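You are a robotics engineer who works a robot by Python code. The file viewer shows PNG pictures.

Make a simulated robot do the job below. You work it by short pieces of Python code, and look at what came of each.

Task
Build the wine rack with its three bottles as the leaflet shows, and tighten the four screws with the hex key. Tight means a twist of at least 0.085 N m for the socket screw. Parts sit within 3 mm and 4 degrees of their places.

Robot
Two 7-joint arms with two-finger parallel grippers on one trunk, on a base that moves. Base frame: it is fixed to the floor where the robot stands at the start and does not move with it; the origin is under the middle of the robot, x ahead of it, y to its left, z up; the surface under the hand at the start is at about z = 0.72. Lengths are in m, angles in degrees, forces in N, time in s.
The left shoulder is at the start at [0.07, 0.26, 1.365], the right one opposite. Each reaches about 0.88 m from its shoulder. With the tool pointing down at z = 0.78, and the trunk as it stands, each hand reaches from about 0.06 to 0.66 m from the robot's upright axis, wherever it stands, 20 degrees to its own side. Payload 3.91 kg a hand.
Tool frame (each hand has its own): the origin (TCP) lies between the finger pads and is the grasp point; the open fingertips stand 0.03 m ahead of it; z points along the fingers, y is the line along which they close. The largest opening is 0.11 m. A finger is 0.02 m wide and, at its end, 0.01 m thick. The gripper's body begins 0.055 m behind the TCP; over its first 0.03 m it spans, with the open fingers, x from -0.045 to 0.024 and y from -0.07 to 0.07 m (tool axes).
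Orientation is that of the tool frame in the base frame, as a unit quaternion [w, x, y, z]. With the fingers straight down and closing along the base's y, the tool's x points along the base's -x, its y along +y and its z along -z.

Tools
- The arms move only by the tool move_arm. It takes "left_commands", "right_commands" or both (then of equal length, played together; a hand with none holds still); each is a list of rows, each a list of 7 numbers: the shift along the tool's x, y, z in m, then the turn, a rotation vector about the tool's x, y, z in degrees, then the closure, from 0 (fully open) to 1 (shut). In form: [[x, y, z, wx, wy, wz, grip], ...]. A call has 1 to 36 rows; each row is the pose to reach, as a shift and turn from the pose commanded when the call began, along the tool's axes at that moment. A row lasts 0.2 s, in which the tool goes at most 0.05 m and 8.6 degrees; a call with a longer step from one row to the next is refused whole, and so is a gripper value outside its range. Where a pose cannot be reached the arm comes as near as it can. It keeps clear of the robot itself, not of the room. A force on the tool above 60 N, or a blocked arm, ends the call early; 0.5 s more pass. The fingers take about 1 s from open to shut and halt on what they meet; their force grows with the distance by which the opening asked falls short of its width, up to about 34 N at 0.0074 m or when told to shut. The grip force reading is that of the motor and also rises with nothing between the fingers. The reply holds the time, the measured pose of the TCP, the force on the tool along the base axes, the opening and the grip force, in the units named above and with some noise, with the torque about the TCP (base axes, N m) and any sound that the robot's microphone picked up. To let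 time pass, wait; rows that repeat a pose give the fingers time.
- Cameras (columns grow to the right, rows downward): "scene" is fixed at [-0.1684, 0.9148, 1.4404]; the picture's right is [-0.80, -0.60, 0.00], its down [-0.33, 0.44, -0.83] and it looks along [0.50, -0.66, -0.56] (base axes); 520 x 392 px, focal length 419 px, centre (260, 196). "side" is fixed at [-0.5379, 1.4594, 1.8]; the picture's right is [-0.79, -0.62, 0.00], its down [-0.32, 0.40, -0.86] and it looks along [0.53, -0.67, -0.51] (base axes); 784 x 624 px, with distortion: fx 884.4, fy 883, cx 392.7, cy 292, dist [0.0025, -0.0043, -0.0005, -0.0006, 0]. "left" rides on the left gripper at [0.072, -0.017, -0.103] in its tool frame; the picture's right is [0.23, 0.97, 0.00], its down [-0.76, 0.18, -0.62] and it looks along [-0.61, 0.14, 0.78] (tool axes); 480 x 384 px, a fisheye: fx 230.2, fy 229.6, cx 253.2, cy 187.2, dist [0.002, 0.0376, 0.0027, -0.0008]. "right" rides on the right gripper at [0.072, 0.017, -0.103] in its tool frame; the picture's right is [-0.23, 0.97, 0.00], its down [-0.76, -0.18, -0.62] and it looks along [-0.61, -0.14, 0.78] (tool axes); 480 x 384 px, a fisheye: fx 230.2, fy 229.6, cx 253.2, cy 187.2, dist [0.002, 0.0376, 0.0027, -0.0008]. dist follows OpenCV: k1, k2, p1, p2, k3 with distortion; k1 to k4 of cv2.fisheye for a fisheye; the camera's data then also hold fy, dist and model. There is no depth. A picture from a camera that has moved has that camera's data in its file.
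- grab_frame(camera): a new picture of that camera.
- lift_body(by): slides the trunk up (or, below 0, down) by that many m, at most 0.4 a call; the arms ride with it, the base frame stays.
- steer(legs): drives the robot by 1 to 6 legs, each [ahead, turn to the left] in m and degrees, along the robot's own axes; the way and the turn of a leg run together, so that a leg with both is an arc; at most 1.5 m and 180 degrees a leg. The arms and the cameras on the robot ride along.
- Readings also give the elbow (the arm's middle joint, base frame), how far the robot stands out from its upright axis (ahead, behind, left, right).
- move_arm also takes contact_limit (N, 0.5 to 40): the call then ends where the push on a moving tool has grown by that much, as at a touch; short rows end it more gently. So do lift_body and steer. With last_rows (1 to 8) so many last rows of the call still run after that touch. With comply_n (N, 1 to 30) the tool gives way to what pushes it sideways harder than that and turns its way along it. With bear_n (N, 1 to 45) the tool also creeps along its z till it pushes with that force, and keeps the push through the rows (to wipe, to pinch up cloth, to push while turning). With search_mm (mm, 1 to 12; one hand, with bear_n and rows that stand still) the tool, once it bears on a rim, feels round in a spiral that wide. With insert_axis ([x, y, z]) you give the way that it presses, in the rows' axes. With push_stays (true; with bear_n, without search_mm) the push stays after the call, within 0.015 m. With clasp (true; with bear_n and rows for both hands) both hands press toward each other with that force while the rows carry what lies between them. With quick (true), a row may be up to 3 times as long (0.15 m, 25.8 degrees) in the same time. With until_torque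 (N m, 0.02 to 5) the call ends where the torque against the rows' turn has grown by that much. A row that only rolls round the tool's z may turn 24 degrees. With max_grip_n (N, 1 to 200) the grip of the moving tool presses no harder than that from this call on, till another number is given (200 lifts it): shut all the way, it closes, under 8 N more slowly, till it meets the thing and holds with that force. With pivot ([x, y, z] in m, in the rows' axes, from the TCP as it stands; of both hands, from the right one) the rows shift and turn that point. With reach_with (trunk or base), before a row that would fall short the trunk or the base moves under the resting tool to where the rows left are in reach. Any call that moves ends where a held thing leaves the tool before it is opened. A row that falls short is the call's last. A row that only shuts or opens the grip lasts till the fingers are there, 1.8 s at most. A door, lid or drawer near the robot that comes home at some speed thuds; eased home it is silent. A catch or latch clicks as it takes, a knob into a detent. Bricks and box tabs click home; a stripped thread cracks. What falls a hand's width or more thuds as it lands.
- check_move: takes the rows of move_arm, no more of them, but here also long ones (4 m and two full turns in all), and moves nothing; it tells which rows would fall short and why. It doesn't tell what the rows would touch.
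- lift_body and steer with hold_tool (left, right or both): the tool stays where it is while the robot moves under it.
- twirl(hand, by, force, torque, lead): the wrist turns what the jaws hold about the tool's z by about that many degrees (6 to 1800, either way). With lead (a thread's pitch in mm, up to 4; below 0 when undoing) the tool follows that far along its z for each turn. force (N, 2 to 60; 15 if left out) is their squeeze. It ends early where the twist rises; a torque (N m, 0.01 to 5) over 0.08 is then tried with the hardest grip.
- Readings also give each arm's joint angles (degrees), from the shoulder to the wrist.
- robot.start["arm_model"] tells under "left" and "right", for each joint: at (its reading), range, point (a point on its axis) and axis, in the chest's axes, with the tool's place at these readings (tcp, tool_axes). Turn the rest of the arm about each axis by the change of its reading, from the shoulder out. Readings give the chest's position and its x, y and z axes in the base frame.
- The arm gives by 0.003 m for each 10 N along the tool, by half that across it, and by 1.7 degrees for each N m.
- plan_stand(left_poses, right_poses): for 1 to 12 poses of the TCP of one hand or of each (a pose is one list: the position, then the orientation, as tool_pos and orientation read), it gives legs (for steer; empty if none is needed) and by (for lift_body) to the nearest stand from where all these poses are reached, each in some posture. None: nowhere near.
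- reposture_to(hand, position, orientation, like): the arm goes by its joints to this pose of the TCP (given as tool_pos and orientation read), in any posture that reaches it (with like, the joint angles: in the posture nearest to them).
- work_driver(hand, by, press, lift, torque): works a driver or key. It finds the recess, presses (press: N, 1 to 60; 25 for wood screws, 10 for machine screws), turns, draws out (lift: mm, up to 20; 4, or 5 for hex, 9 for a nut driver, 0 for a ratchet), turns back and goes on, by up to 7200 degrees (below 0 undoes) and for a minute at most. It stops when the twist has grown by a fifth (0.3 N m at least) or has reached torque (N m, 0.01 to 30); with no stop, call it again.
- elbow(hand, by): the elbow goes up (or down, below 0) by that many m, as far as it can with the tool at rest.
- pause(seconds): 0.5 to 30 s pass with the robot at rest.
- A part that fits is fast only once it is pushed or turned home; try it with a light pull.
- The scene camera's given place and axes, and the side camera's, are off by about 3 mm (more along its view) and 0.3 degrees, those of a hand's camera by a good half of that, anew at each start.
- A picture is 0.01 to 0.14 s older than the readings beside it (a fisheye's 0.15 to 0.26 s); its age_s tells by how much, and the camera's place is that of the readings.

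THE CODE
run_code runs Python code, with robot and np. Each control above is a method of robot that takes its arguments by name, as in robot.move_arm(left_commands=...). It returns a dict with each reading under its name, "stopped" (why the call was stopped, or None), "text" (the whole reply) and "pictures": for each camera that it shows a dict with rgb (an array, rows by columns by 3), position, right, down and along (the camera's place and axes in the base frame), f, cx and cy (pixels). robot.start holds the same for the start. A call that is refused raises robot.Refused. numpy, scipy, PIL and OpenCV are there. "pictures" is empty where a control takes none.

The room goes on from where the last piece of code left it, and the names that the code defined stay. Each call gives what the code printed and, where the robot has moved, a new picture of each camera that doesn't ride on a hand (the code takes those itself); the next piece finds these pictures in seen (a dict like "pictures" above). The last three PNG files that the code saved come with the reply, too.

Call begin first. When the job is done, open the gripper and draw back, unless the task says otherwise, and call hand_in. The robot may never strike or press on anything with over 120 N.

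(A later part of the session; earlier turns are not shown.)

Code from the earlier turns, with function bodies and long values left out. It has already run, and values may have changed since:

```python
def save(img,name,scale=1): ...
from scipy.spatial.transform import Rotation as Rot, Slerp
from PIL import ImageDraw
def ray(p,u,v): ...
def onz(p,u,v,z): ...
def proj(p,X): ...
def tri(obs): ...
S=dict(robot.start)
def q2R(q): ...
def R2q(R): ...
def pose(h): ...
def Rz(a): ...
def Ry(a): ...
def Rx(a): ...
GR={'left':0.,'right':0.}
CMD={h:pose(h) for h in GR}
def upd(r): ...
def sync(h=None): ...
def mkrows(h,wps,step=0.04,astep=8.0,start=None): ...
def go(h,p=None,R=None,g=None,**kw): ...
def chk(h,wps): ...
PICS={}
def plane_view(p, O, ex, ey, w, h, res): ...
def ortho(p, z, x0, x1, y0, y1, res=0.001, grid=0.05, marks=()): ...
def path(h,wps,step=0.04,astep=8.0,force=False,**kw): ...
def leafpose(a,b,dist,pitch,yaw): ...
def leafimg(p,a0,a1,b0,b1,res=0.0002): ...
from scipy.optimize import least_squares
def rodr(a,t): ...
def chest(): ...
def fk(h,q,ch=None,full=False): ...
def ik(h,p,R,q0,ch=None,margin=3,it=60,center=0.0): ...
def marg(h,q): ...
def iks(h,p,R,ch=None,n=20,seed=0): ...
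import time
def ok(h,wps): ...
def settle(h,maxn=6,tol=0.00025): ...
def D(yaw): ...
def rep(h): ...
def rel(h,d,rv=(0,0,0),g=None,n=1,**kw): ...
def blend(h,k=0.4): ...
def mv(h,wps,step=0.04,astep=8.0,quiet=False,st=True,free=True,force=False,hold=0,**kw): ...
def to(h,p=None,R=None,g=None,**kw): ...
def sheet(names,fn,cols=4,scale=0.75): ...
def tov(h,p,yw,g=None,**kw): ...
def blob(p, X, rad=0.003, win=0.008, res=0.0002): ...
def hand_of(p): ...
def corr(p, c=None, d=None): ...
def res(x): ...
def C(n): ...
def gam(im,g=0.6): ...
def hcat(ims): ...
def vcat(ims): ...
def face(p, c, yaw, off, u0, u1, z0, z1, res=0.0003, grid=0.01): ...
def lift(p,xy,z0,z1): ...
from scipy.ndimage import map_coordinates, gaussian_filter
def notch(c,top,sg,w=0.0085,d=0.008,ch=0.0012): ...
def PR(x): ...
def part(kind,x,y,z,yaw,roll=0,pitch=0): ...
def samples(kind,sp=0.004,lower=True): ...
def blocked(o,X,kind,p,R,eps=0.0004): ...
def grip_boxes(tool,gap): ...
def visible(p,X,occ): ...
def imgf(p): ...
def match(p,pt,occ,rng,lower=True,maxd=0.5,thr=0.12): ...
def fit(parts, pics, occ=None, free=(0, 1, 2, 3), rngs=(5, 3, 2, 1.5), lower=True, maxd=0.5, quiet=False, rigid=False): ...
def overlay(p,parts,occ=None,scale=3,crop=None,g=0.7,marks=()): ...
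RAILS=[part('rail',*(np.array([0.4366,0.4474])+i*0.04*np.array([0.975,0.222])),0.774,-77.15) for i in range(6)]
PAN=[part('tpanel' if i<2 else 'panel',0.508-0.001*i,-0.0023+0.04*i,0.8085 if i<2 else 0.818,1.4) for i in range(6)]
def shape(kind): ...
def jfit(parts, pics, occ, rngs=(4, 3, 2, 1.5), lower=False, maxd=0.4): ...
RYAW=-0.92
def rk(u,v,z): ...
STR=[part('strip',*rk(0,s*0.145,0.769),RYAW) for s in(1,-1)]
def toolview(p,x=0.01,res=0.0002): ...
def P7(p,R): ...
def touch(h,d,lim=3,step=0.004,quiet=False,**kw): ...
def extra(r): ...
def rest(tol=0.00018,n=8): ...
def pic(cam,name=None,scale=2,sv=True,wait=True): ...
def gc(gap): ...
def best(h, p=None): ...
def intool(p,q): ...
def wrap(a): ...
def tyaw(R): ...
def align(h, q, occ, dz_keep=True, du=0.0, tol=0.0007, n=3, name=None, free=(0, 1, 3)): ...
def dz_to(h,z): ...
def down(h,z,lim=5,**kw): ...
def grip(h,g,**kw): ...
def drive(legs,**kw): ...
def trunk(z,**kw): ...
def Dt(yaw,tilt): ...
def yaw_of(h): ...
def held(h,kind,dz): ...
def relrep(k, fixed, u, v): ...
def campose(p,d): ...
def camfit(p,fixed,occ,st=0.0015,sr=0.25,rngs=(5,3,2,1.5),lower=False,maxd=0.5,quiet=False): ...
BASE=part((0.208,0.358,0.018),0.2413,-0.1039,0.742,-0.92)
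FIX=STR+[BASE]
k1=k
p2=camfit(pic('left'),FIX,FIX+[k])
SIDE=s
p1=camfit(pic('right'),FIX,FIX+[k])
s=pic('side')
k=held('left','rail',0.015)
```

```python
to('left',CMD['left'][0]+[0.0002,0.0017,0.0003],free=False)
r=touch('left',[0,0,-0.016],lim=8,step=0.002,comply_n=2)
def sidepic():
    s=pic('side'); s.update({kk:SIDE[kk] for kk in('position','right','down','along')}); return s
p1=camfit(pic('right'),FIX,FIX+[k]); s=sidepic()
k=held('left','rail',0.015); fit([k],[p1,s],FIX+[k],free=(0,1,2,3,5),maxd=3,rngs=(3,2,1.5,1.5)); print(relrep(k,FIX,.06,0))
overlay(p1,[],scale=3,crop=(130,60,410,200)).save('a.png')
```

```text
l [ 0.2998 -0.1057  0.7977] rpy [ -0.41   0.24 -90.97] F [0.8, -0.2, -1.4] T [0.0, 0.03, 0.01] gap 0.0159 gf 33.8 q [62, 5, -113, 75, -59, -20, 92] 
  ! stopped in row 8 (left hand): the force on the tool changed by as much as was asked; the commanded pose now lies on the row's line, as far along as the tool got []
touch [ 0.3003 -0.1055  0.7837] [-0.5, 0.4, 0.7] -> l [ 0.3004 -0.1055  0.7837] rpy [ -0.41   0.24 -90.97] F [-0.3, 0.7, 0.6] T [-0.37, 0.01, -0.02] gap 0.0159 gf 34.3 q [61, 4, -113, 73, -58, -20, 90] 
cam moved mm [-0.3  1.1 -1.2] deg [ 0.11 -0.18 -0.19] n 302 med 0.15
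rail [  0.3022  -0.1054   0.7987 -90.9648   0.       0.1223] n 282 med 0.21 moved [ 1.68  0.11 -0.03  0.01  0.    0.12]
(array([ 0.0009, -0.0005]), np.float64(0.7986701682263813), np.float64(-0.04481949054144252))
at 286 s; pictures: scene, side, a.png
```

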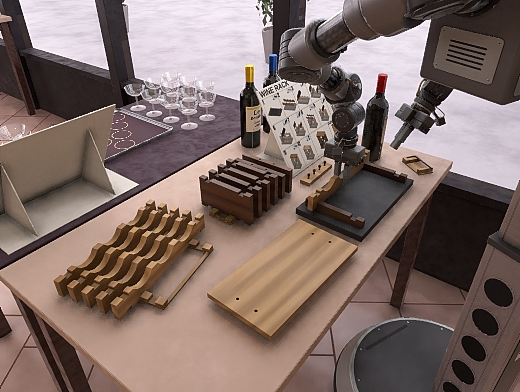

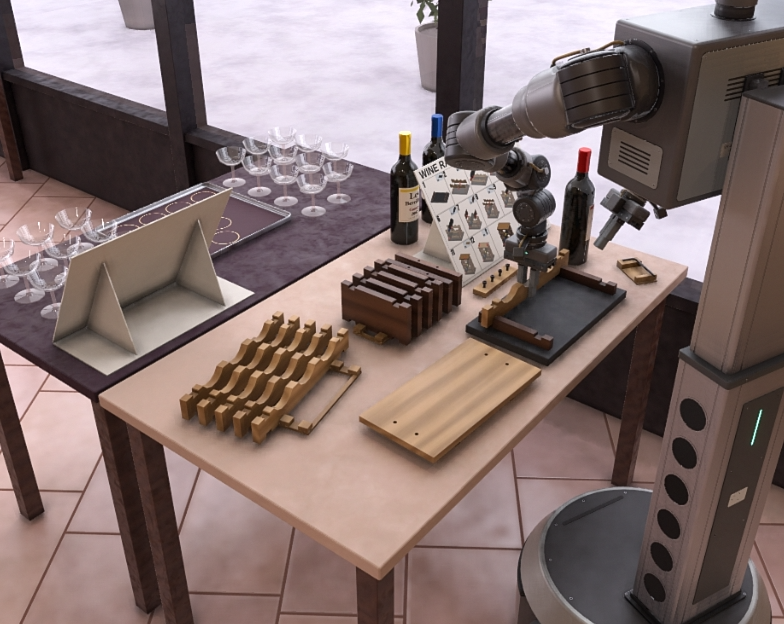

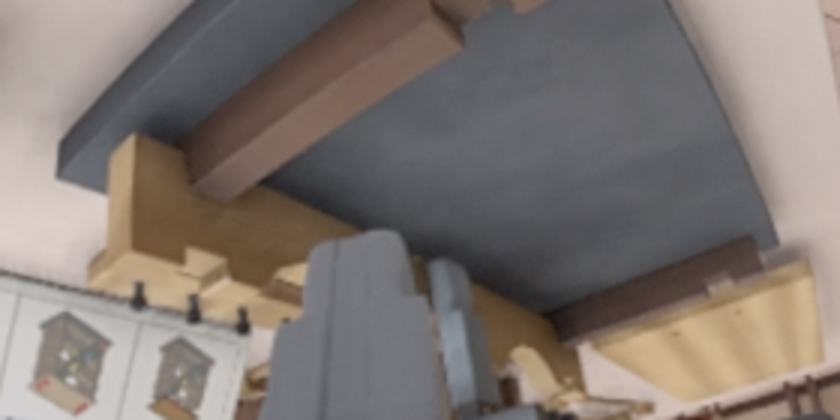

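```python
grip('left',gc(0.034))
to('left',CMD['left'][0]+[0,0,0.10],quiet=True)
FIX=STR+[part('rail',*rk(.06,0,0.799),RYAW-90)]+[BASE]
def pick(h,q,occ,yaw,zgrip,zhover,gap=0.030,up=0.14,zsafe=0.92,name='a.png'):
    tov(h,[*q['x'][:2],zsafe],yaw,g=gc(gap),quiet=True)
    to(h,[*q['x'][:2],zhover],quiet=True)
    p,k=align(h,q,occ,tol=0.0012)
    if down(h,zgrip,quiet=True): raise RuntimeError('touched on the way down')
    grip(h,1); zg=pose(h)[0][2]
    assert 0.012<S[h+'_finger_gap']<0.018
    p0,R=CMD[h]; mv(h,[(p0+[0,0,0.025],R)],step=0.005,contact_limit=10,free=False,quiet=True)
    if S['stopped']: raise RuntimeError('held back on lifting')
    to(h,p0+[0,0,up],step=0.025)
    p=pic(h); t,R=p['tool']; k=part(q['kind'],*(t+[0,0,q['x'][2]-zg]),tyaw(R))
    fit([k],[p],free=(0,1,2,3,5),lower=False,rngs=(4,2,1.5)); o,Rq=intool(p,k); print('in hand',(o*1000).round(1),'expected dz',round((q['x'][2]-zg)*1000,1))
    overlay(p,[k],scale=1.5).save(name); return o
mv('left',[([0.33,0.1,0.92],D(-90)),([0.45,0.40,0.92],D(-80))],quiet=True)
o=pick('left',RAILS[1],RAILS[1:],-77.2,0.761,0.815)
```

```text
l [ 0.3008 -0.1051  0.7836] rpy [ -0.41   0.24 -90.97] F [0.7, -0.7, 0.2] T [0.01, -0.01, 0.01] gap 0.0338 gf 0.0 q [61, 4, -113, 72, -58, -20, 90] 
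 align: part [  0.4751   0.4556   0.7738 -77.2567] off mm [-1.8  0.3] deg 0.27
 align: part [  0.4756   0.454    0.7738 -77.3041] off mm [ 1.1 -0.5] deg -0.31
 align: part [  0.4753   0.4541   0.7738 -77.2041] off mm [0.3 0.4] deg 0.31
l [0.4758 0.4546 0.7601] rpy [ -0.02  -0.16 -77.5 ] F [0.2, 0.3, -0.4] T [0.08, -0.01, 0.0] gap 0.0157 gf 34.0 q [51, 56, -113, 49, -32, 15, 40] 
l [0.4766 0.457  0.9   ] rpy [ -0.02  -0.16 -77.5 ] F [0.0, -0.1, -1.5] T [0.04, 0.01, -0.03] gap 0.0157 gf 34.1 q [70, 73, -111, 74, -50, 4, 39] 
rail [  0.4765   0.4584   0.9113 -76.9461   0.       0.8068] n 48 med 0.09 moved [-0.    1.78 -0.42  0.61  0.    0.81]
in hand [  1.7   0.4 -13.3] expected dz 13.7
at 316 s; pictures: scene, side, a.png
```

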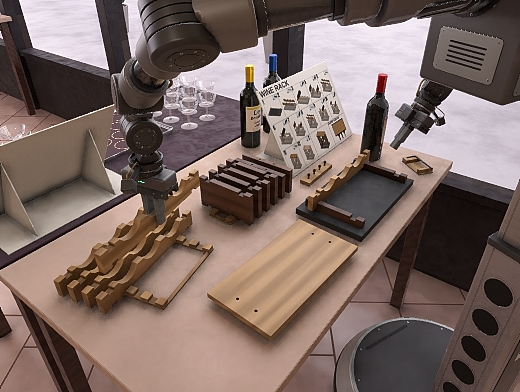

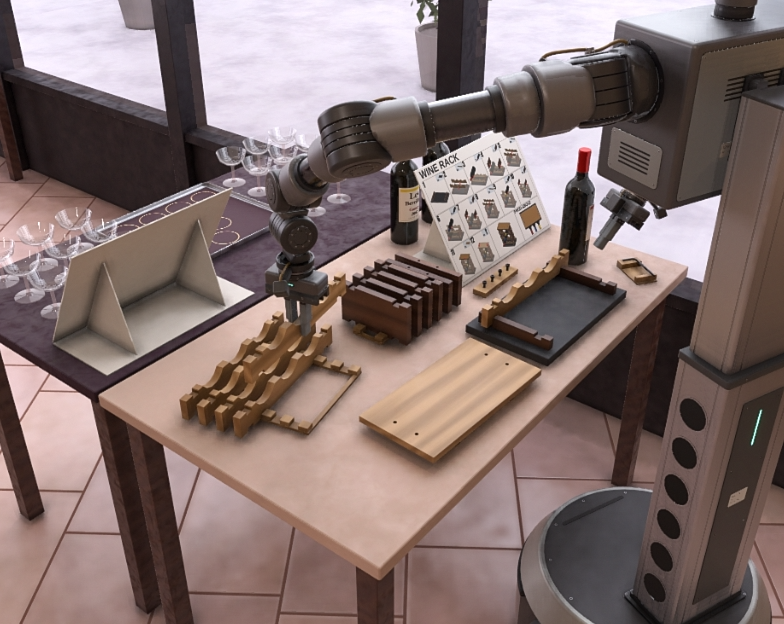

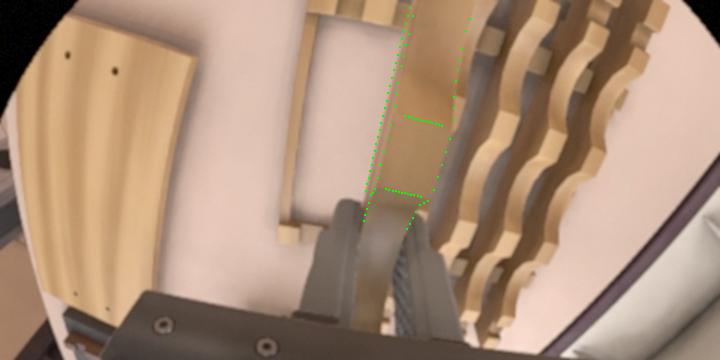

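```python
def measure(h,kind,dz,u,v,own=True,obs=True,side=True,fn='a.png',quiet=True):
    k=held(h,kind,dz); o='left' if h=='right' else 'right'; ps=[]; occ=FIX+[k]
    if obs: ps.append(camfit(pic(o),FIX,occ,quiet=quiet))
    if own: ps.append(camfit(pic(h,wait=not ps),FIX,occ,quiet=quiet))
    if side: ps.append(sidepic())
    fit([k],ps,occ,free=(0,1,2,3,5),maxd=3,rngs=(4,3,2,1.5,1.5),quiet=quiet); d,z,a=relrep(k,FIX,u,v)
    print('  off mm',(d*1000).round(1),'top %.4f'%z,'yaw %.2f'%a,'pitch %.2f'%k['x'][5])
    if fn: hcat([overlay(p,FIX+[k],scale=1.5) for p in ps if 'tool' in p]).save(fn)
    return d,z,a,k
def nudge(h,d,a=0,dz=0):
    to(h,CMD[h][0]-Rz(RYAW)@[d[0],d[1],0]+[0,0,dz],Rz(-a)@CMD[h][1],free=False,quiet=True)
to('right',[0.125,-0.325,0.87],Dt(-300,38))
mv('left',[([0.35,0.3,0.91],D(-90.9)),(rk(-.06,0.1,0.88),D(-90.9)),(rk(-.06,0,0.86),D(-90.9))],quiet=True)
to('left',rk(-.06,-0.0015,0.806),D(-90.92))
d,z,a,k=measure('left','rail',0.0135,-.06,0)
```

```text
r [ 0.1275 -0.3262  0.8712] rpy [  0.19 -37.92  59.68] F [0.1, 1.1, 0.0] T [0.04, -0.03, 0.05] gap 0.0 gf 26.3 q [56, 54, -111, 112, -17, -10, 44] 
l [ 0.1831 -0.1045  0.8025] rpy [  0.08   0.08 -90.97] F [0.2, 0.2, -1.2] T [0.03, 0.03, -0.02] gap 0.0157 gf 33.9 q [62, -3, -122, 90, -60, -28, 115] 
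  off mm [3.2 0.5] top 0.8171 yaw 0.16 pitch 0.16
at 326 s; pictures: scene, side, a.png
```

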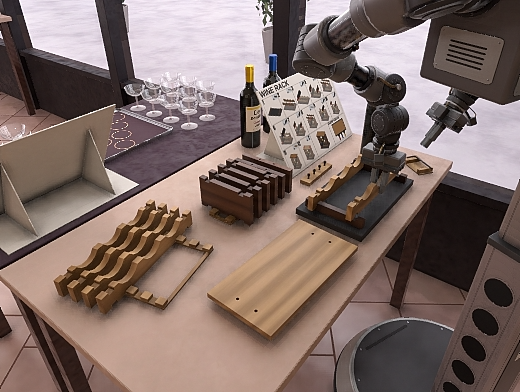

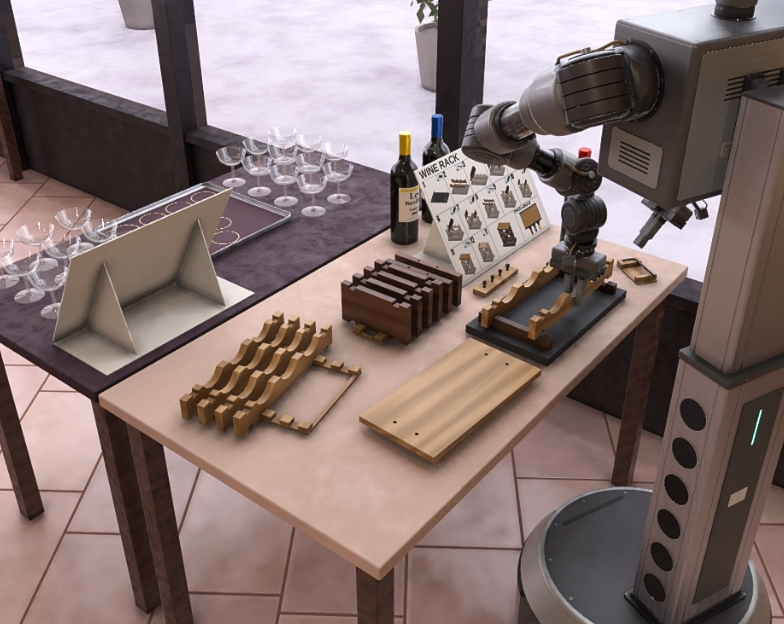

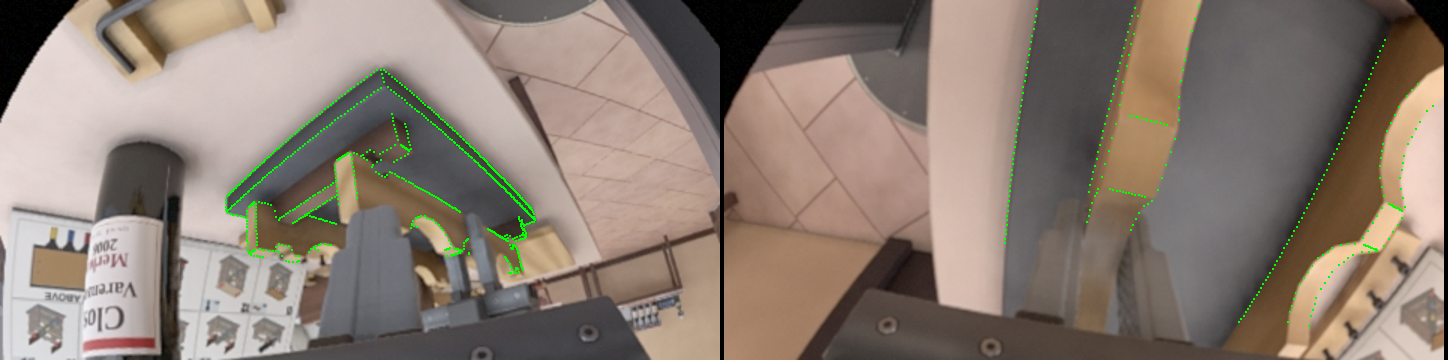

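```python
nudge('left',[0.0028,0.0004],0.1,0.001)
d,z,a,k=measure('left','rail',0.0135,-.06,0,fn=None)
if np.linalg.norm(d)>0.0012: 
    nudge('left',d*0.8,a*0.7); d,z,a,k=measure('left','rail',0.0135,-.06,0,fn=None)
touch('left',[0,0,0.799-z-0.004],lim=8,step=0.002,comply_n=2)
d,z,a,k=measure('left','rail',0.0135,-.06,0,own=False)
```

```text
off mm [-0.4  0.1] top 0.8176 yaw 0.13 pitch 0.17
  ! stopped in row 12 (left hand): the force on the tool changed by as much as was asked; the commanded pose now lies on the row's line, as far along as the tool got []
touch [ 0.1798 -0.105   0.7845] [-1.0, 0.1, -0.2] -> l [ 0.1797 -0.1051  0.7845] rpy [  0.     0.   -90.97] F [0.2, -0.6, 3.0] T [-0.19, 0.03, 0.02] gap 0.0157 gf 33.9 q [60, -3, -122, 87, -58, -28, 112] 
  off mm [-0.2 -0.6] top 0.7989 yaw -0.13 pitch -0.21
at 334 s; pictures: scene, side, a.png
```

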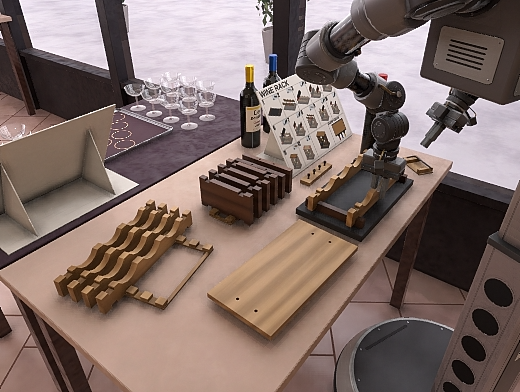

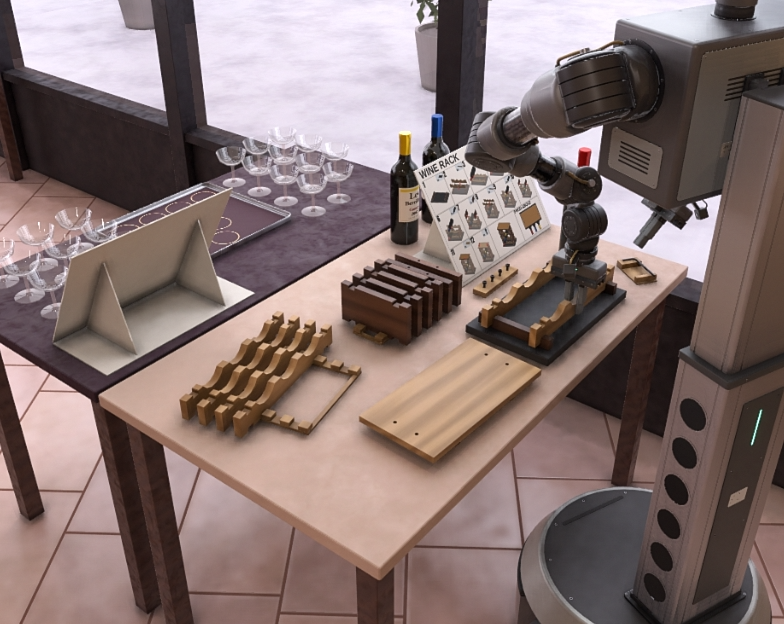

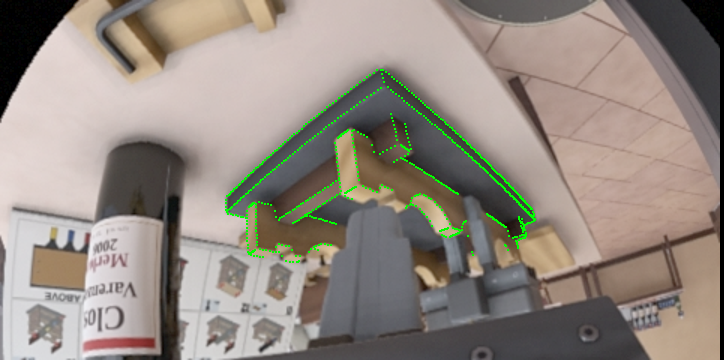

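```python
grip('left',gc(0.034))
to('left',CMD['left'][0]+[0,0,0.12],quiet=True)
FIX=FIX[:-1]+[part('rail',*rk(-.06,0,0.799),RYAW-90)]+[BASE]
to('left',[0.33,0.25,0.95],quiet=True)
pa=camfit(pic('right'),FIX,FIX)
mv('right',[([0.13,-0.36,0.88],Dt(-290,10)),([0.15,-0.39,0.83],D(-300))])
pk=pic('right','k1',sv=False)
s=sidepic()
RB=np.array([0.325,-0.375])
def bview(p,c,z0=0.71,z1=1.04,res=0.0004):
    d=np.array(c[:2])-p['position'][:2]; yw=np.degrees(np.arctan2(d[1],d[0]))-90
    return face(p,c,yw,0,-0.06,0.06,z0,z1,res)
hcat([gam(bview(s,RB)),gam(bview(pa,RB)),gam(bview(C('r1'),RB)),ortho(pk,0.745,0.08,0.25,-0.48,-0.33,0.00022,0.01)]).save('a.png')
```

```text
l [ 0.1798 -0.1052  0.7844] rpy [  0.08   0.08 -90.97] F [0.5, 0.6, 0.0] T [-0.04, 0.01, -0.02] gap 0.0336 gf 0.0 q [60, -4, -122, 87, -58, -28, 112] 
cam moved mm [-0.3  2.   1. ] deg [-0.24 -0.2  -0.19] n 437 med 0.23
r [ 0.1508 -0.3901  0.8313] rpy [ 0.26 -0.02 59.9 ] F [0.4, 0.1, -0.3] T [0.0, -0.02, -0.01] gap 0.0 gf 26.4 q [67, 35, -117, 101, -53, -25, 70]
at 346 s; pictures: scene, side, a.png
```

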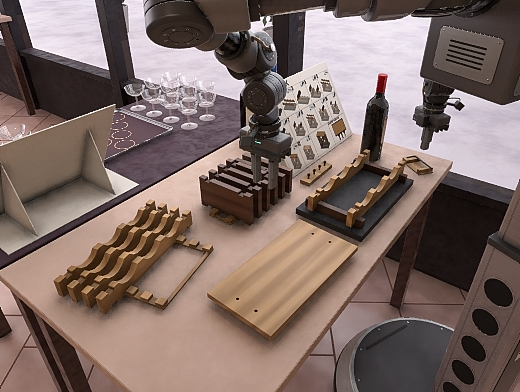

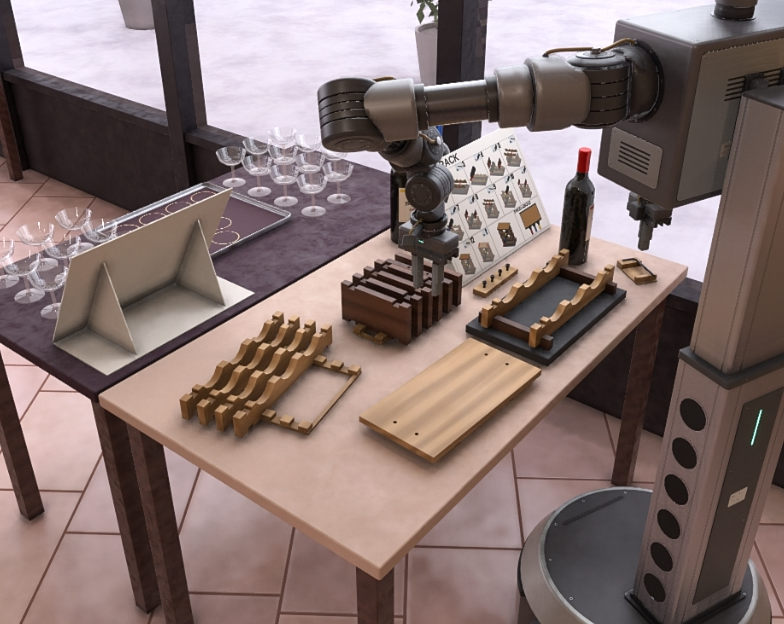

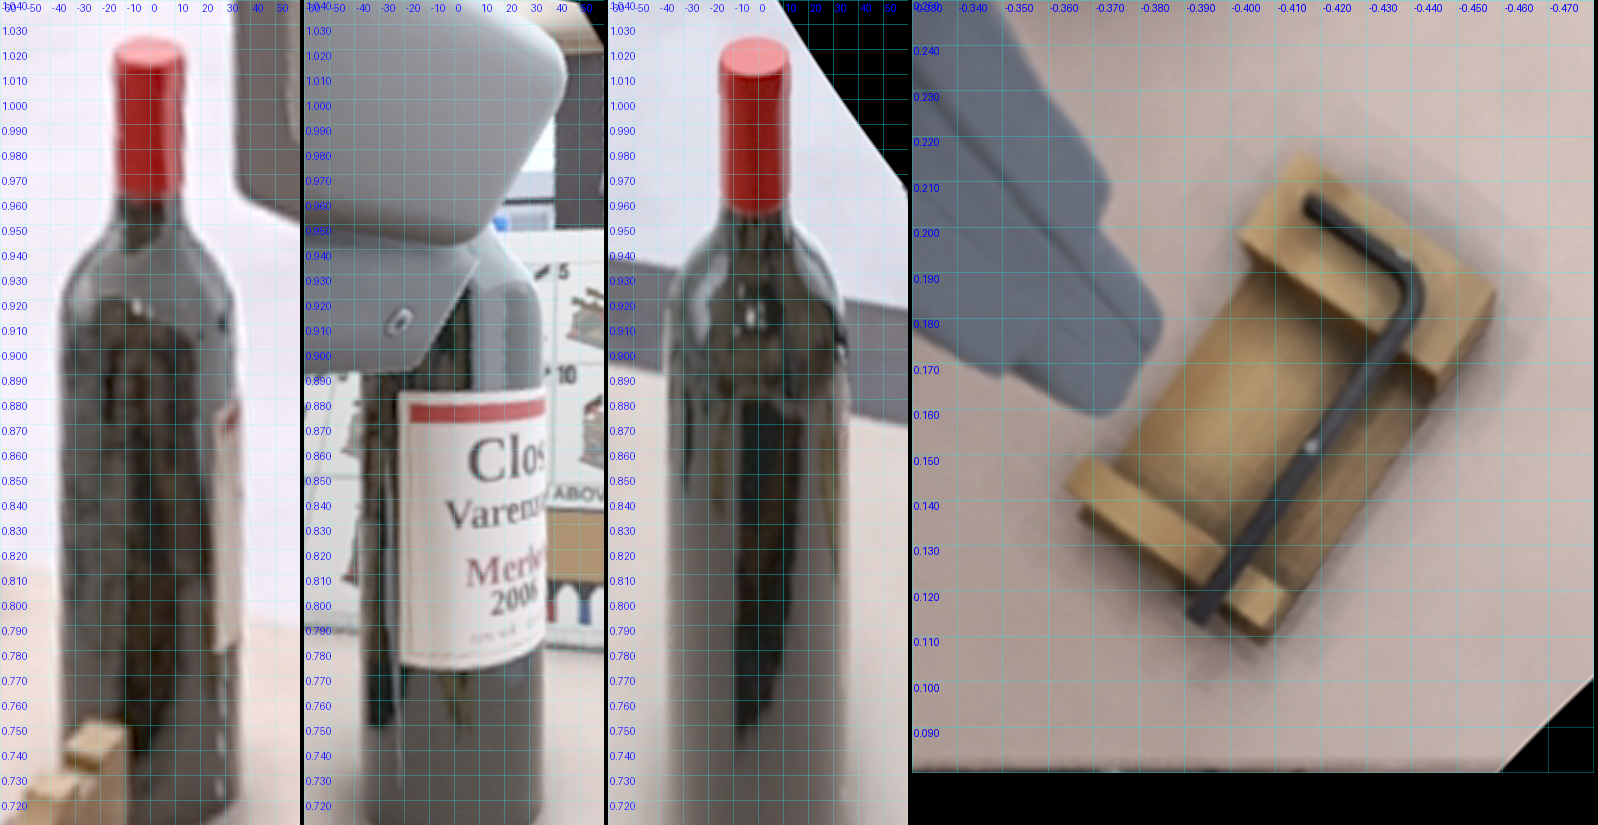

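```python
def Rside(phi,tau,up=1):
    ph,t=np.radians(phi),np.radians(tau); z=np.array([np.cos(ph)*np.cos(t),np.sin(ph)*np.cos(t),-np.sin(t)]); x=up*np.array([np.cos(ph)*np.sin(t),np.sin(ph)*np.sin(t),np.cos(t)])
    return np.c_[x,np.cross(z,x),z]
def Rlay(tau,up,rho=0): return Rz(RYAW)@Rx(rho)@(Dt(0,tau) if up==1 else Dt(180,-tau))
def chest_at(x,y,hd,z=1.368): return np.array([x,y,z]),Rz(hd)
def dense(wps,step=0.04,astep=8):
    out=[wps[0][:2]]
    for w in wps[1:]:
        pc,Rc=out[-1]; p=np.array(w[0],float); rv=Rot.from_matrix(Rc.T@w[1]).as_rotvec(); n=max(1,int(np.ceil(max(np.linalg.norm(p-pc)/step,np.degrees(np.linalg.norm(rv))/astep))))
        out+=[(pc+(p-pc)*i/n,Rc@Rot.from_rotvec(rv*i/n).as_matrix()) for i in range(1,n+1)]
    return out
def track(h,q,poses,ch):
    m=99; qs=[]
    for p,R in poses:
        q,e,a=ik(h,p,R,q,ch,it=14,center=0.3,margin=1)
        if e>0.003 or a>1: return -1,qs
        m=min(m,marg(h,q)); qs.append(q)
    return m,qs
def rollpath(Rp,Rl,sgn,n=4):
    # turn from Rp to Rl: the tool's z swings the short way while the hand rolls in the given sense
    ax=np.cross(Rp[:,2],Rl[:,2]); an=np.arctan2(np.linalg.norm(ax),Rp[:,2]@Rl[:,2]); ax=ax/max(np.linalg.norm(ax),1e-9)
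    M=(Rot.from_rotvec(ax*an).as_matrix()@Rp).T@Rl; roll=np.degrees(np.arctan2(M[1,0],M[0,0]))
    if roll*sgn<0: roll+=360*sgn
    return [Rot.from_rotvec(ax*an*s).as_matrix()@Rp@Rz(roll*s) for s in np.linspace(0,1,n+1)[1:]],roll
t0=time.time(); ch=chest_at(-0.12,0,-22,1.32)
for up in(1,-1):
  for phi in(0,35):
    tau=20; Rp=Rside(phi,tau,up); g=np.r_[RB,0.842]; Rl=Rlay(tau,up,15); pl_=rk(-0.02,0.0875,0.816)
    for q in iks('right',g,Rp,ch,n=10):
        for sgn in(1,-1):
            Rs,roll=rollpath(Rp,Rl,sgn); a=g+[0,0,0.12]; b=pl_+[0,0,0.15]
            wps=[(g,Rp),(a,Rp)]+[(a+(b-a)*(i+1)/4,R) for i,R in enumerate(Rs)]+[(pl_,Rl)]
            m,qs=track('right',q,dense(wps,0.05,12),ch)
            if m>0: print(up,phi,round(roll),'margin',round(m),q.round().astype(int).tolist(),'->',qs[-1].round().astype(int).tolist(),'elbow',fk('right',q,ch,True)[2][3].round(2))
print(time.time()-t0)
```

```text
1 0 192 margin 3 [26, 37, -79, 92, 31, -21, -134] -> [0, -7, -55, 98, 15, -78, 20] elbow [-0.09 -0.51  1.03]
-1 0 -168 margin 9 [-2, 9, -9, 93, -16, -17, 8] -> [46, -1, -96, 95, -56, -56, -37] elbow [-0.16 -0.32  0.94]
-1 35 -142 margin 9 [15, 25, -19, 75, -47, 6, 15] -> [46, -1, -96, 95, -56, -56, -37] elbow [-0.1  -0.45  0.99]
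6.128330230712891
at 346 s; pictures: none, as the robot has not moved
```

```python
_mk=mkrows
def mkrows(h,wps,step=0.04,astep=8.0,start=None):
    rows=_mk(h,wps,step,astep,start); last=np.zeros(3)
    for r in rows:
        v=np.array(r[3:6]); n=np.linalg.norm(v)
        if n>1e-6: v=min([v*(n+360*k)/n for k in(-1,0,1)],key=lambda w:np.linalg.norm(w-last))
        r[3:6]=[float(x) for x in v]; last=v
    return rows
def okl(h,wps,full=False):
    wps=[(np.array(w[0],float),w[1],(w[2] if len(w)>2 else GR[h])) for w in wps]
    for st,a in[(0.05,8.5),(0.07,12),(0.1,16),(0.14,22),(0.2,30)]:
        rows=mkrows(h,wps,st,a)
        if len(rows)<=36: break
    t=robot.check_move(**{h+'_commands':rows})['text']; return '%d rows: '%len(rows)+(t if full else t[:200])
TAU=15; OFF=0.008
def grasp_at(c,phi,tau=TAU,up=-1,hz=0.12,back=0):
    R=Rside(phi,tau,up); return np.r_[c[:2],0.72+hz]-R[:,2]*(OFF+back),R
def lay_at(v,z,rho,tau=TAU,up=-1,hz=0.12,ubot=0.10):
    R=Rlay(tau,up,rho); return rk(ubot-hz,v,z)-R[:,2]*OFF,R
for phi in(0,15):
  for rho in(0,20):
    g,Rp=grasp_at(RB,phi); pg,_=grasp_at(RB,phi,back=0.085); pl_,Rl=lay_at(0.0875,0.816,rho)
    Rs,roll=rollpath(Rp,Rl,-1); a=g+[-0.04,0,0.14]; b=pl_+[0,0,0.16]
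    wps=[([0.17,-0.39,0.88],Dt(-330,35)),(pg,Rp),(g,Rp),(a,Rp)]+[(a+(b-a)*(i+1)/4,R) for i,R in enumerate(Rs)]+[(pl_,Rl)]
    print(phi,rho,round(roll),okl('right',wps))
print(okl('right',wps[:3]))
```

```text
0 0 -179 33 rows: right hand would fall short: row 23, 24, 25, 26, 27, 28, 29, 30, 31, 32, 33 (row 23: the arm would meet the robot's body; short by 0.019 m and 10.0 degrees; another posture of the arm reaches the last
0 20 -163 33 rows: every row is in reach
15 0 -167 32 rows: every row is in reach
15 20 -151 32 rows: every row is in reach
14 rows: every row is in reach
at 346 s; pictures: scene, side
```

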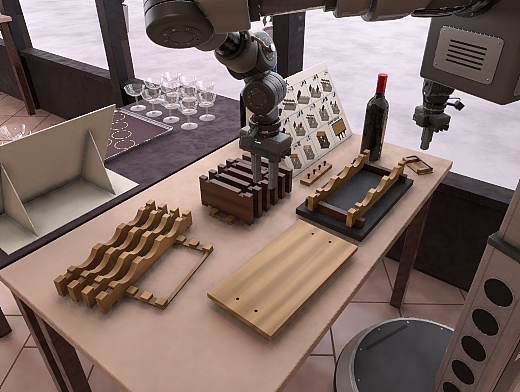

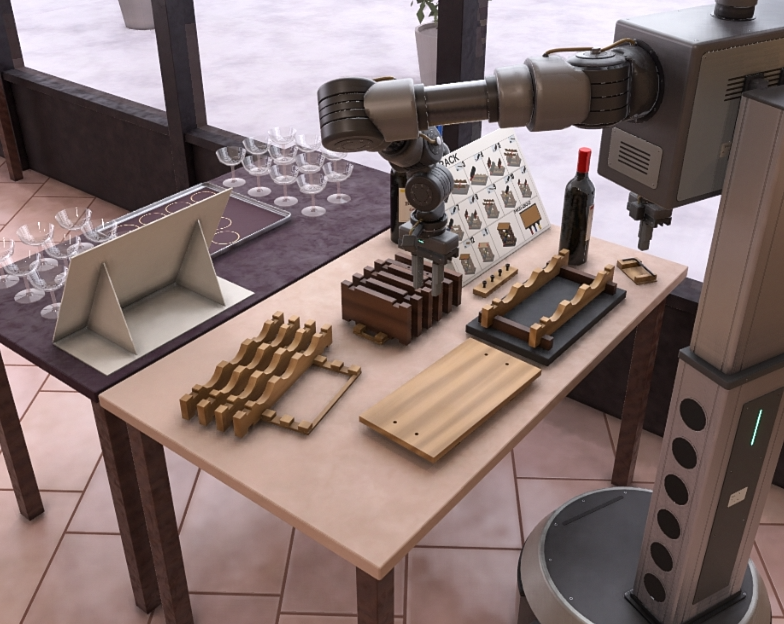

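```python
to('left',[0.33,0.36,0.97],quiet=True)
g,Rp=grasp_at(RB,15); pg,_=grasp_at(RB,15,back=0.085)
mv('right',[([0.17,-0.39,0.88],Dt(-330,35),0),(pg,Rp,0)])
print(S['right_elbow'])
p=pic('right','a',scale=1.5)
```

```text
r [ 0.2381 -0.3985  0.8631] rpy [ -0.5  -74.74  15.42] F [-0.6, -0.4, 0.4] T [0.0, 0.01, 0.03] gap 0.1099 gf 0.0 q [30, 47, -98, 87, 41, 2, 53] 
[-0.1221, -0.5526, 1.1223]
at 354 s; pictures: scene, side, a.png
```

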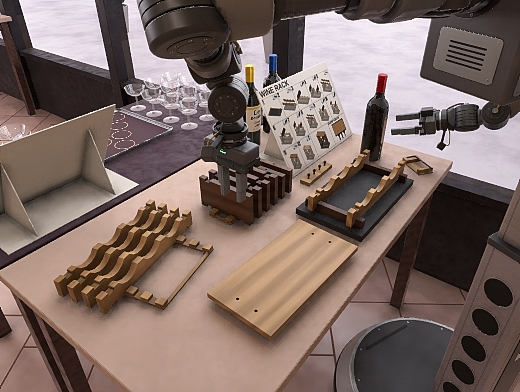

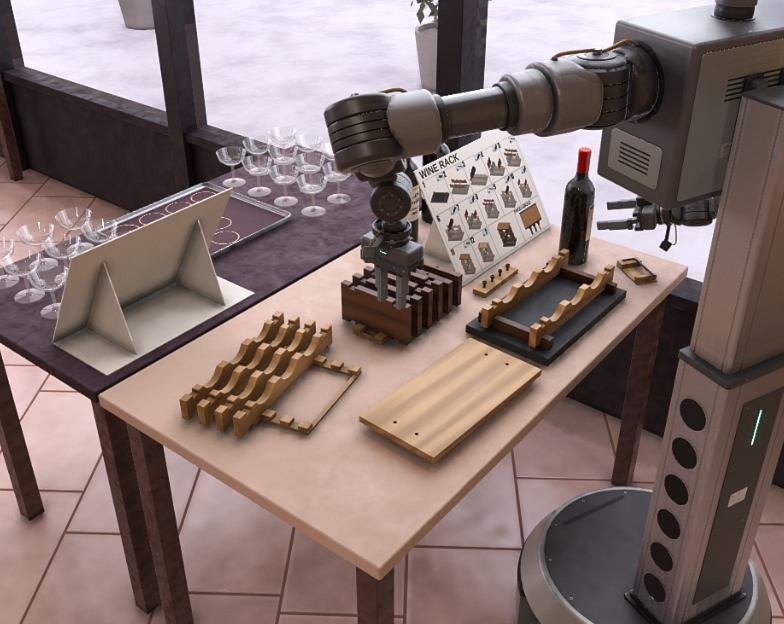

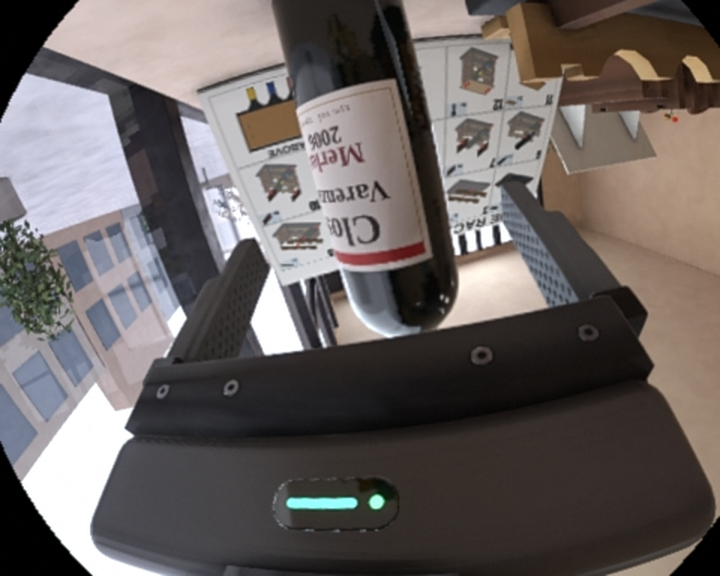

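```python
def ematch(p,X,T,rng,thr=0.12):
    uv=proj(p,X); t=proj(p,X+0.001*T)-uv; t/=np.maximum(np.linalg.norm(t,axis=1,keepdims=True),1e-9); n=np.stack([-t[:,1],t[:,0]],1)
    s=np.arange(-rng-1,rng+1.01,0.25); prof=0
    for k in(-1,0,1):
        Q=uv[:,None]+s[None,:,None]*n[:,None]+k*t[:,None]-0.5
        prof=prof+np.stack([map_coordinates(f,[Q[...,1],Q[...,0]],order=1,mode='nearest') for f in imgf(p)],-1)/3
    g=gaussian_filter(np.linalg.norm(prof[:,4:]-prof[:,:-4],axis=2),(0,1.2)); s=s[2:-2]
    pk=np.zeros_like(g); pk[:,1:-1]=g[:,1:-1]*((g[:,1:-1]>=g[:,2:])&(g[:,1:-1]>g[:,:-2]))
    j=np.clip(np.argmax(np.sqrt(pk)*np.exp(-0.5*(s/(rng*0.7))**2),1),1,len(s)-2); i=np.arange(len(j))
    a,b,c=g[i,j-1],g[i,j],g[i,j+1]; off=s[j]+0.25*np.clip(0.5*(a-c)/np.minimum(a-2*b+c,-1e-9),-1,1)
    return uv+off[:,None]*n,n,np.minimum(b/0.6,1)*(pk[i,j]>thr)
BR,NR,BL=0.0365,0.014,0.30
def bsil(o,B,a,br=None):
    br=br or BR; d=o-B; hh=d@a; e1=d-hh*a; dist=np.linalg.norm(e1); e1/=dist; e2=np.cross(a,e1); X=[];T=[]
    for r,hs in[(br,np.arange(0.012,0.19,0.005)),(NR,np.arange(0.248,0.295,0.003))]:
        c=r/dist; s=np.sqrt(1-c*c)
        for sg in(-1,1): X+=[B+h_*a+r*(c*e1+sg*s*e2) for h_ in hs]; T+=[a]*len(hs)
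    for r,h_,sg in[(NR,BL,1),(br-0.0005,0.0012,-1)]:
        for th in np.radians(np.linspace(-55,55,23)):
            f=-1 if (hh-h_)*sg>0 else 1
            X.append(B+h_*a+r*(f*np.cos(th)*e1+np.sin(th)*e2)); T.append(-f*np.sin(th)*e1+np.cos(th)*e2)
    return np.array(X),np.array(T)
def bfit(B,a,pics,occ=(),free=(0,1),rngs=(6,3,2,1.5),fn=None,crop=None):
    B=np.array(B,float); a=np.array(a,float); free=list(free); e1=np.cross(a,[0.3,1,0.1]); e1/=np.linalg.norm(e1); e2=np.cross(a,e1); z=np.zeros(len(free))
    def un(z):
        d=np.zeros(6); d[free]=z; aa=a+0.005*(d[3]*e1+d[4]*e2); aa/=np.linalg.norm(aa); return B+0.12*(a-aa)+d[:3]*0.001,aa,BR+d[5]*0.001
    for rng in rngs:
        M=[]
        for p in pics:
            X,T=bsil(p['position'],*un(z)); v=visible(p,X,occ)
            if v.any(): M.append((p,v)+ematch(p,X[v],T[v],rng if 'tool' in p else min(rng,3)))
        def f(z): return np.concatenate([((proj(p,bsil(p['position'],*un(z))[0][v])-uv)*n).sum(1)*w for p,v,uv,n,w in M]+[z*0.05])
        so=least_squares(f,z,loss='cauchy',f_scale=max(0.4,rng/4)); z=so.x
    B,a,r=un(z); print('bottle',B,a,'r %.4f'%r,'n',len(so.fun),'med %.2f'%np.median(np.abs(so.fun)))
    if fn:
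        ims=[]
        for p in pics:
            X,_=bsil(p['position'],B,a,r); uv=proj(p,X[visible(p,X,occ)])
            if 'tool' in p: cr=(0,0,480,240); sc_=1.3
            else: cr=(int(uv[:,0].min())-15,int(uv[:,1].min())-15,int(uv[:,0].max())+15,int(uv[:,1].max())+15); sc_=312/(cr[3]-cr[1])
            im=overlay(p,[],scale=sc_,crop=cr); d=ImageDraw.Draw(im)
            for u,v in (uv-cr[:2])*sc_: d.rectangle([u-.6,v-.6,u+.4,v+.4],fill=(0,255,0))
            ims.append(im)
        hcat(ims).save(fn)
    return B,a
B,a=bfit([*RB,0.72],[0,0,1],[p,pa,sidepic()],FIX,free=(0,1,2,5),fn='a.png')
```

```text
bottle [ 0.3251 -0.3755  0.7225] [0. 0. 1.] r 0.0358 n 302 med 0.33
at 354 s; pictures: scene, side, a.png
```

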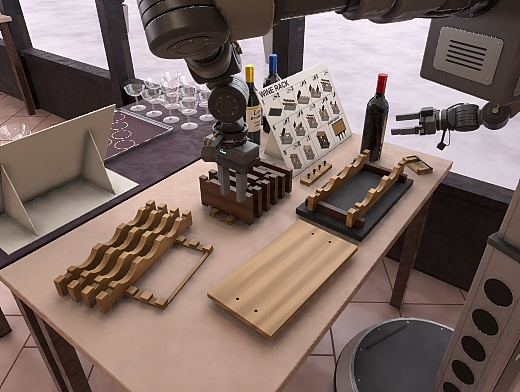

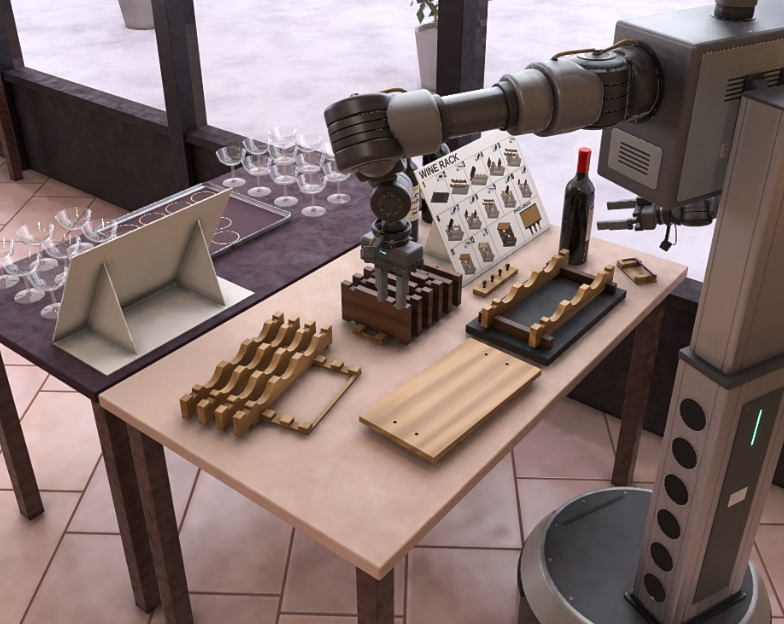

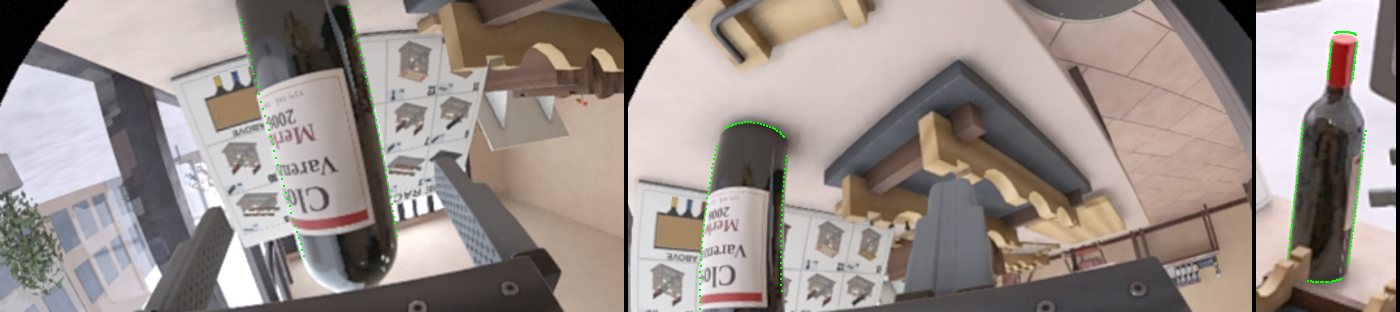

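```python
BR=0.036; BL=0.298
RB=B[:2].copy(); g,Rp=grasp_at(RB,15)
sync('right'); mv('right',[(g,Rp)],step=0.005,contact_limit=3)
if not S['stopped']:
    grip('right',gc(0.080)); grip('right',1); GP=pose('right')
    mv('right',[(CMD['right'][0]+[0,0,0.02],CMD['right'][1])],step=0.004,free=False)
    p=pic('right','a',scale=1.2)
```

```text
r [ 0.3178 -0.3778  0.8466] rpy [  0.22 -75.25  14.78] F [-1.0, -0.4, 0.4] T [0.04, -0.03, 0.01] gap 0.1099 gf 0.1 q [34, 36, -96, 74, 36, 3, 58] 
r [ 0.3179 -0.3777  0.8465] rpy [  0.22 -75.25  14.78] F [-0.1, 0.0, -1.1] T [0.03, 0.0, -0.03] gap 0.0798 gf 0.0 q [34, 36, -96, 74, 36, 3, 58] 
r [ 0.3176 -0.3761  0.8465] rpy [  0.25 -75.34  14.9 ] F [-0.9, 2.3, 0.5] T [0.01, 0.0, -0.02] gap 0.0737 gf 33.6 q [34, 36, -96, 74, 36, 3, 58] 
r [ 0.3173 -0.3769  0.865 ] rpy [  0.38 -74.93  14.63] F [0.3, 0.0, -12.4] T [-0.03, 0.08, 0.04] gap 0.0737 gf 34.3 q [35, 38, -96, 79, 35, 0, 57]
at 366 s; pictures: scene, side, a.png
```

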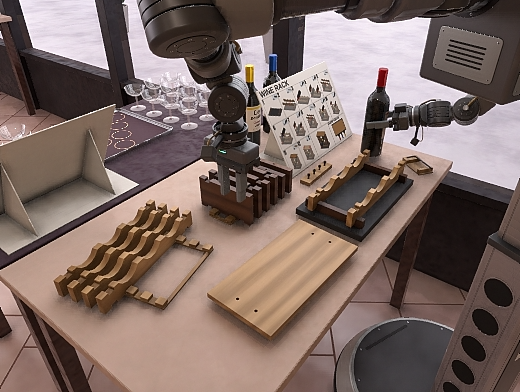

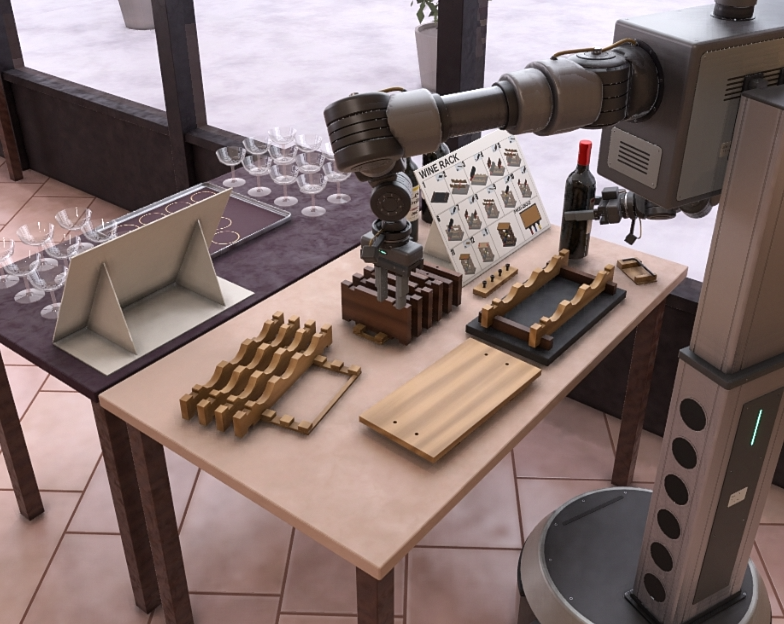

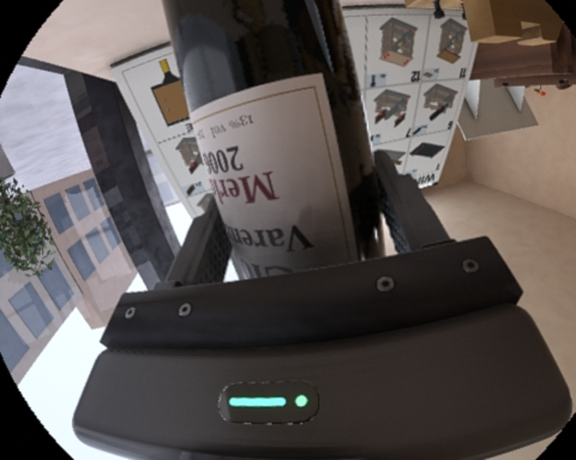

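```python
BT=(GP[1].T@(np.r_[RB,0.72]-GP[0]),GP[1].T@[0,0,1.]); print(BT)
def tool_for_bottle(BT,B,R):
    return B-R@BT[0]
def lay_pose(BT,v,z,rho,ubot=0.098):
    # tool pose that puts the held bottle level, neck toward the robot
    at=BT[1]; zt=np.array([0,0,1.]); e2=zt-at*(at@zt); e2/=np.linalg.norm(e2); Mt=np.c_[at,e2,np.cross(at,e2)]
    aw=Rz(RYAW)@[-1,0,0]; w2=Rz(RYAW)@Rx(rho)@[0,0,-1]; R=np.c_[aw,w2,np.cross(aw,w2)]@Mt.T
    return rk(ubot,v,z)-R@BT[0],R
pl_,Rl=lay_pose(BT,0.0875,0.817,15); Rp=CMD['right'][1]
Rs,roll=rollpath(Rp,Rl,-1); a=CMD['right'][0]+[-0.04,0,0.10]; b=pl_+[0,0,0.14]
WP=[(a,Rp)]+[(a+(b-a)*(i+1)/4,R) for i,R in enumerate(Rs)]
print(roll,okl('right',WP+[(pl_,Rl)]))
mv('right',WP[:1],step=0.015,quiet=True)
def tq(h): 
    p,R=pose(h); print('   torque in tool axes',(R.T@S[h+'_ft_torque']).round(2),'force',(R.T@S[h+'_contact_force']).round(1))
for w in WP[1:3]:
    mv('right',[w],step=0.015,astep=4); tq('right')
p=pic('right','a',scale=1.2)
```

```text
(array([ 0.1205, -0.0015,  0.0391]), array([-0.9675,  0.0011, -0.253 ]))
-155.15930046371585 26 rows: every row is in reach
r [ 0.2611 -0.2866  0.9647] rpy [-48.11 -44.24  76.43] F [1.1, 0.2, -11.6] T [0.05, 0.04, 0.03] gap 0.0737 gf 33.8 q [46, 46, -104, 118, 25, -35, 12] 
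   torque in tool axes [-0.06 -0.02  0.04] force [7.8 5.7 6.5]
r [ 0.2454 -0.1986  0.9646] rpy [-45.98 -12.11 101.35] F [0.6, -0.2, -12.5] T [0.1, 0.1, -0.04] gap 0.0737 gf 33.5 q [58, 33, -110, 124, 2, -57, -1] 
   torque in tool axes [-0.07 -0.04  0.12] force [2.9 8.4 8.8]
at 378 s; pictures: scene, side, a.png
```

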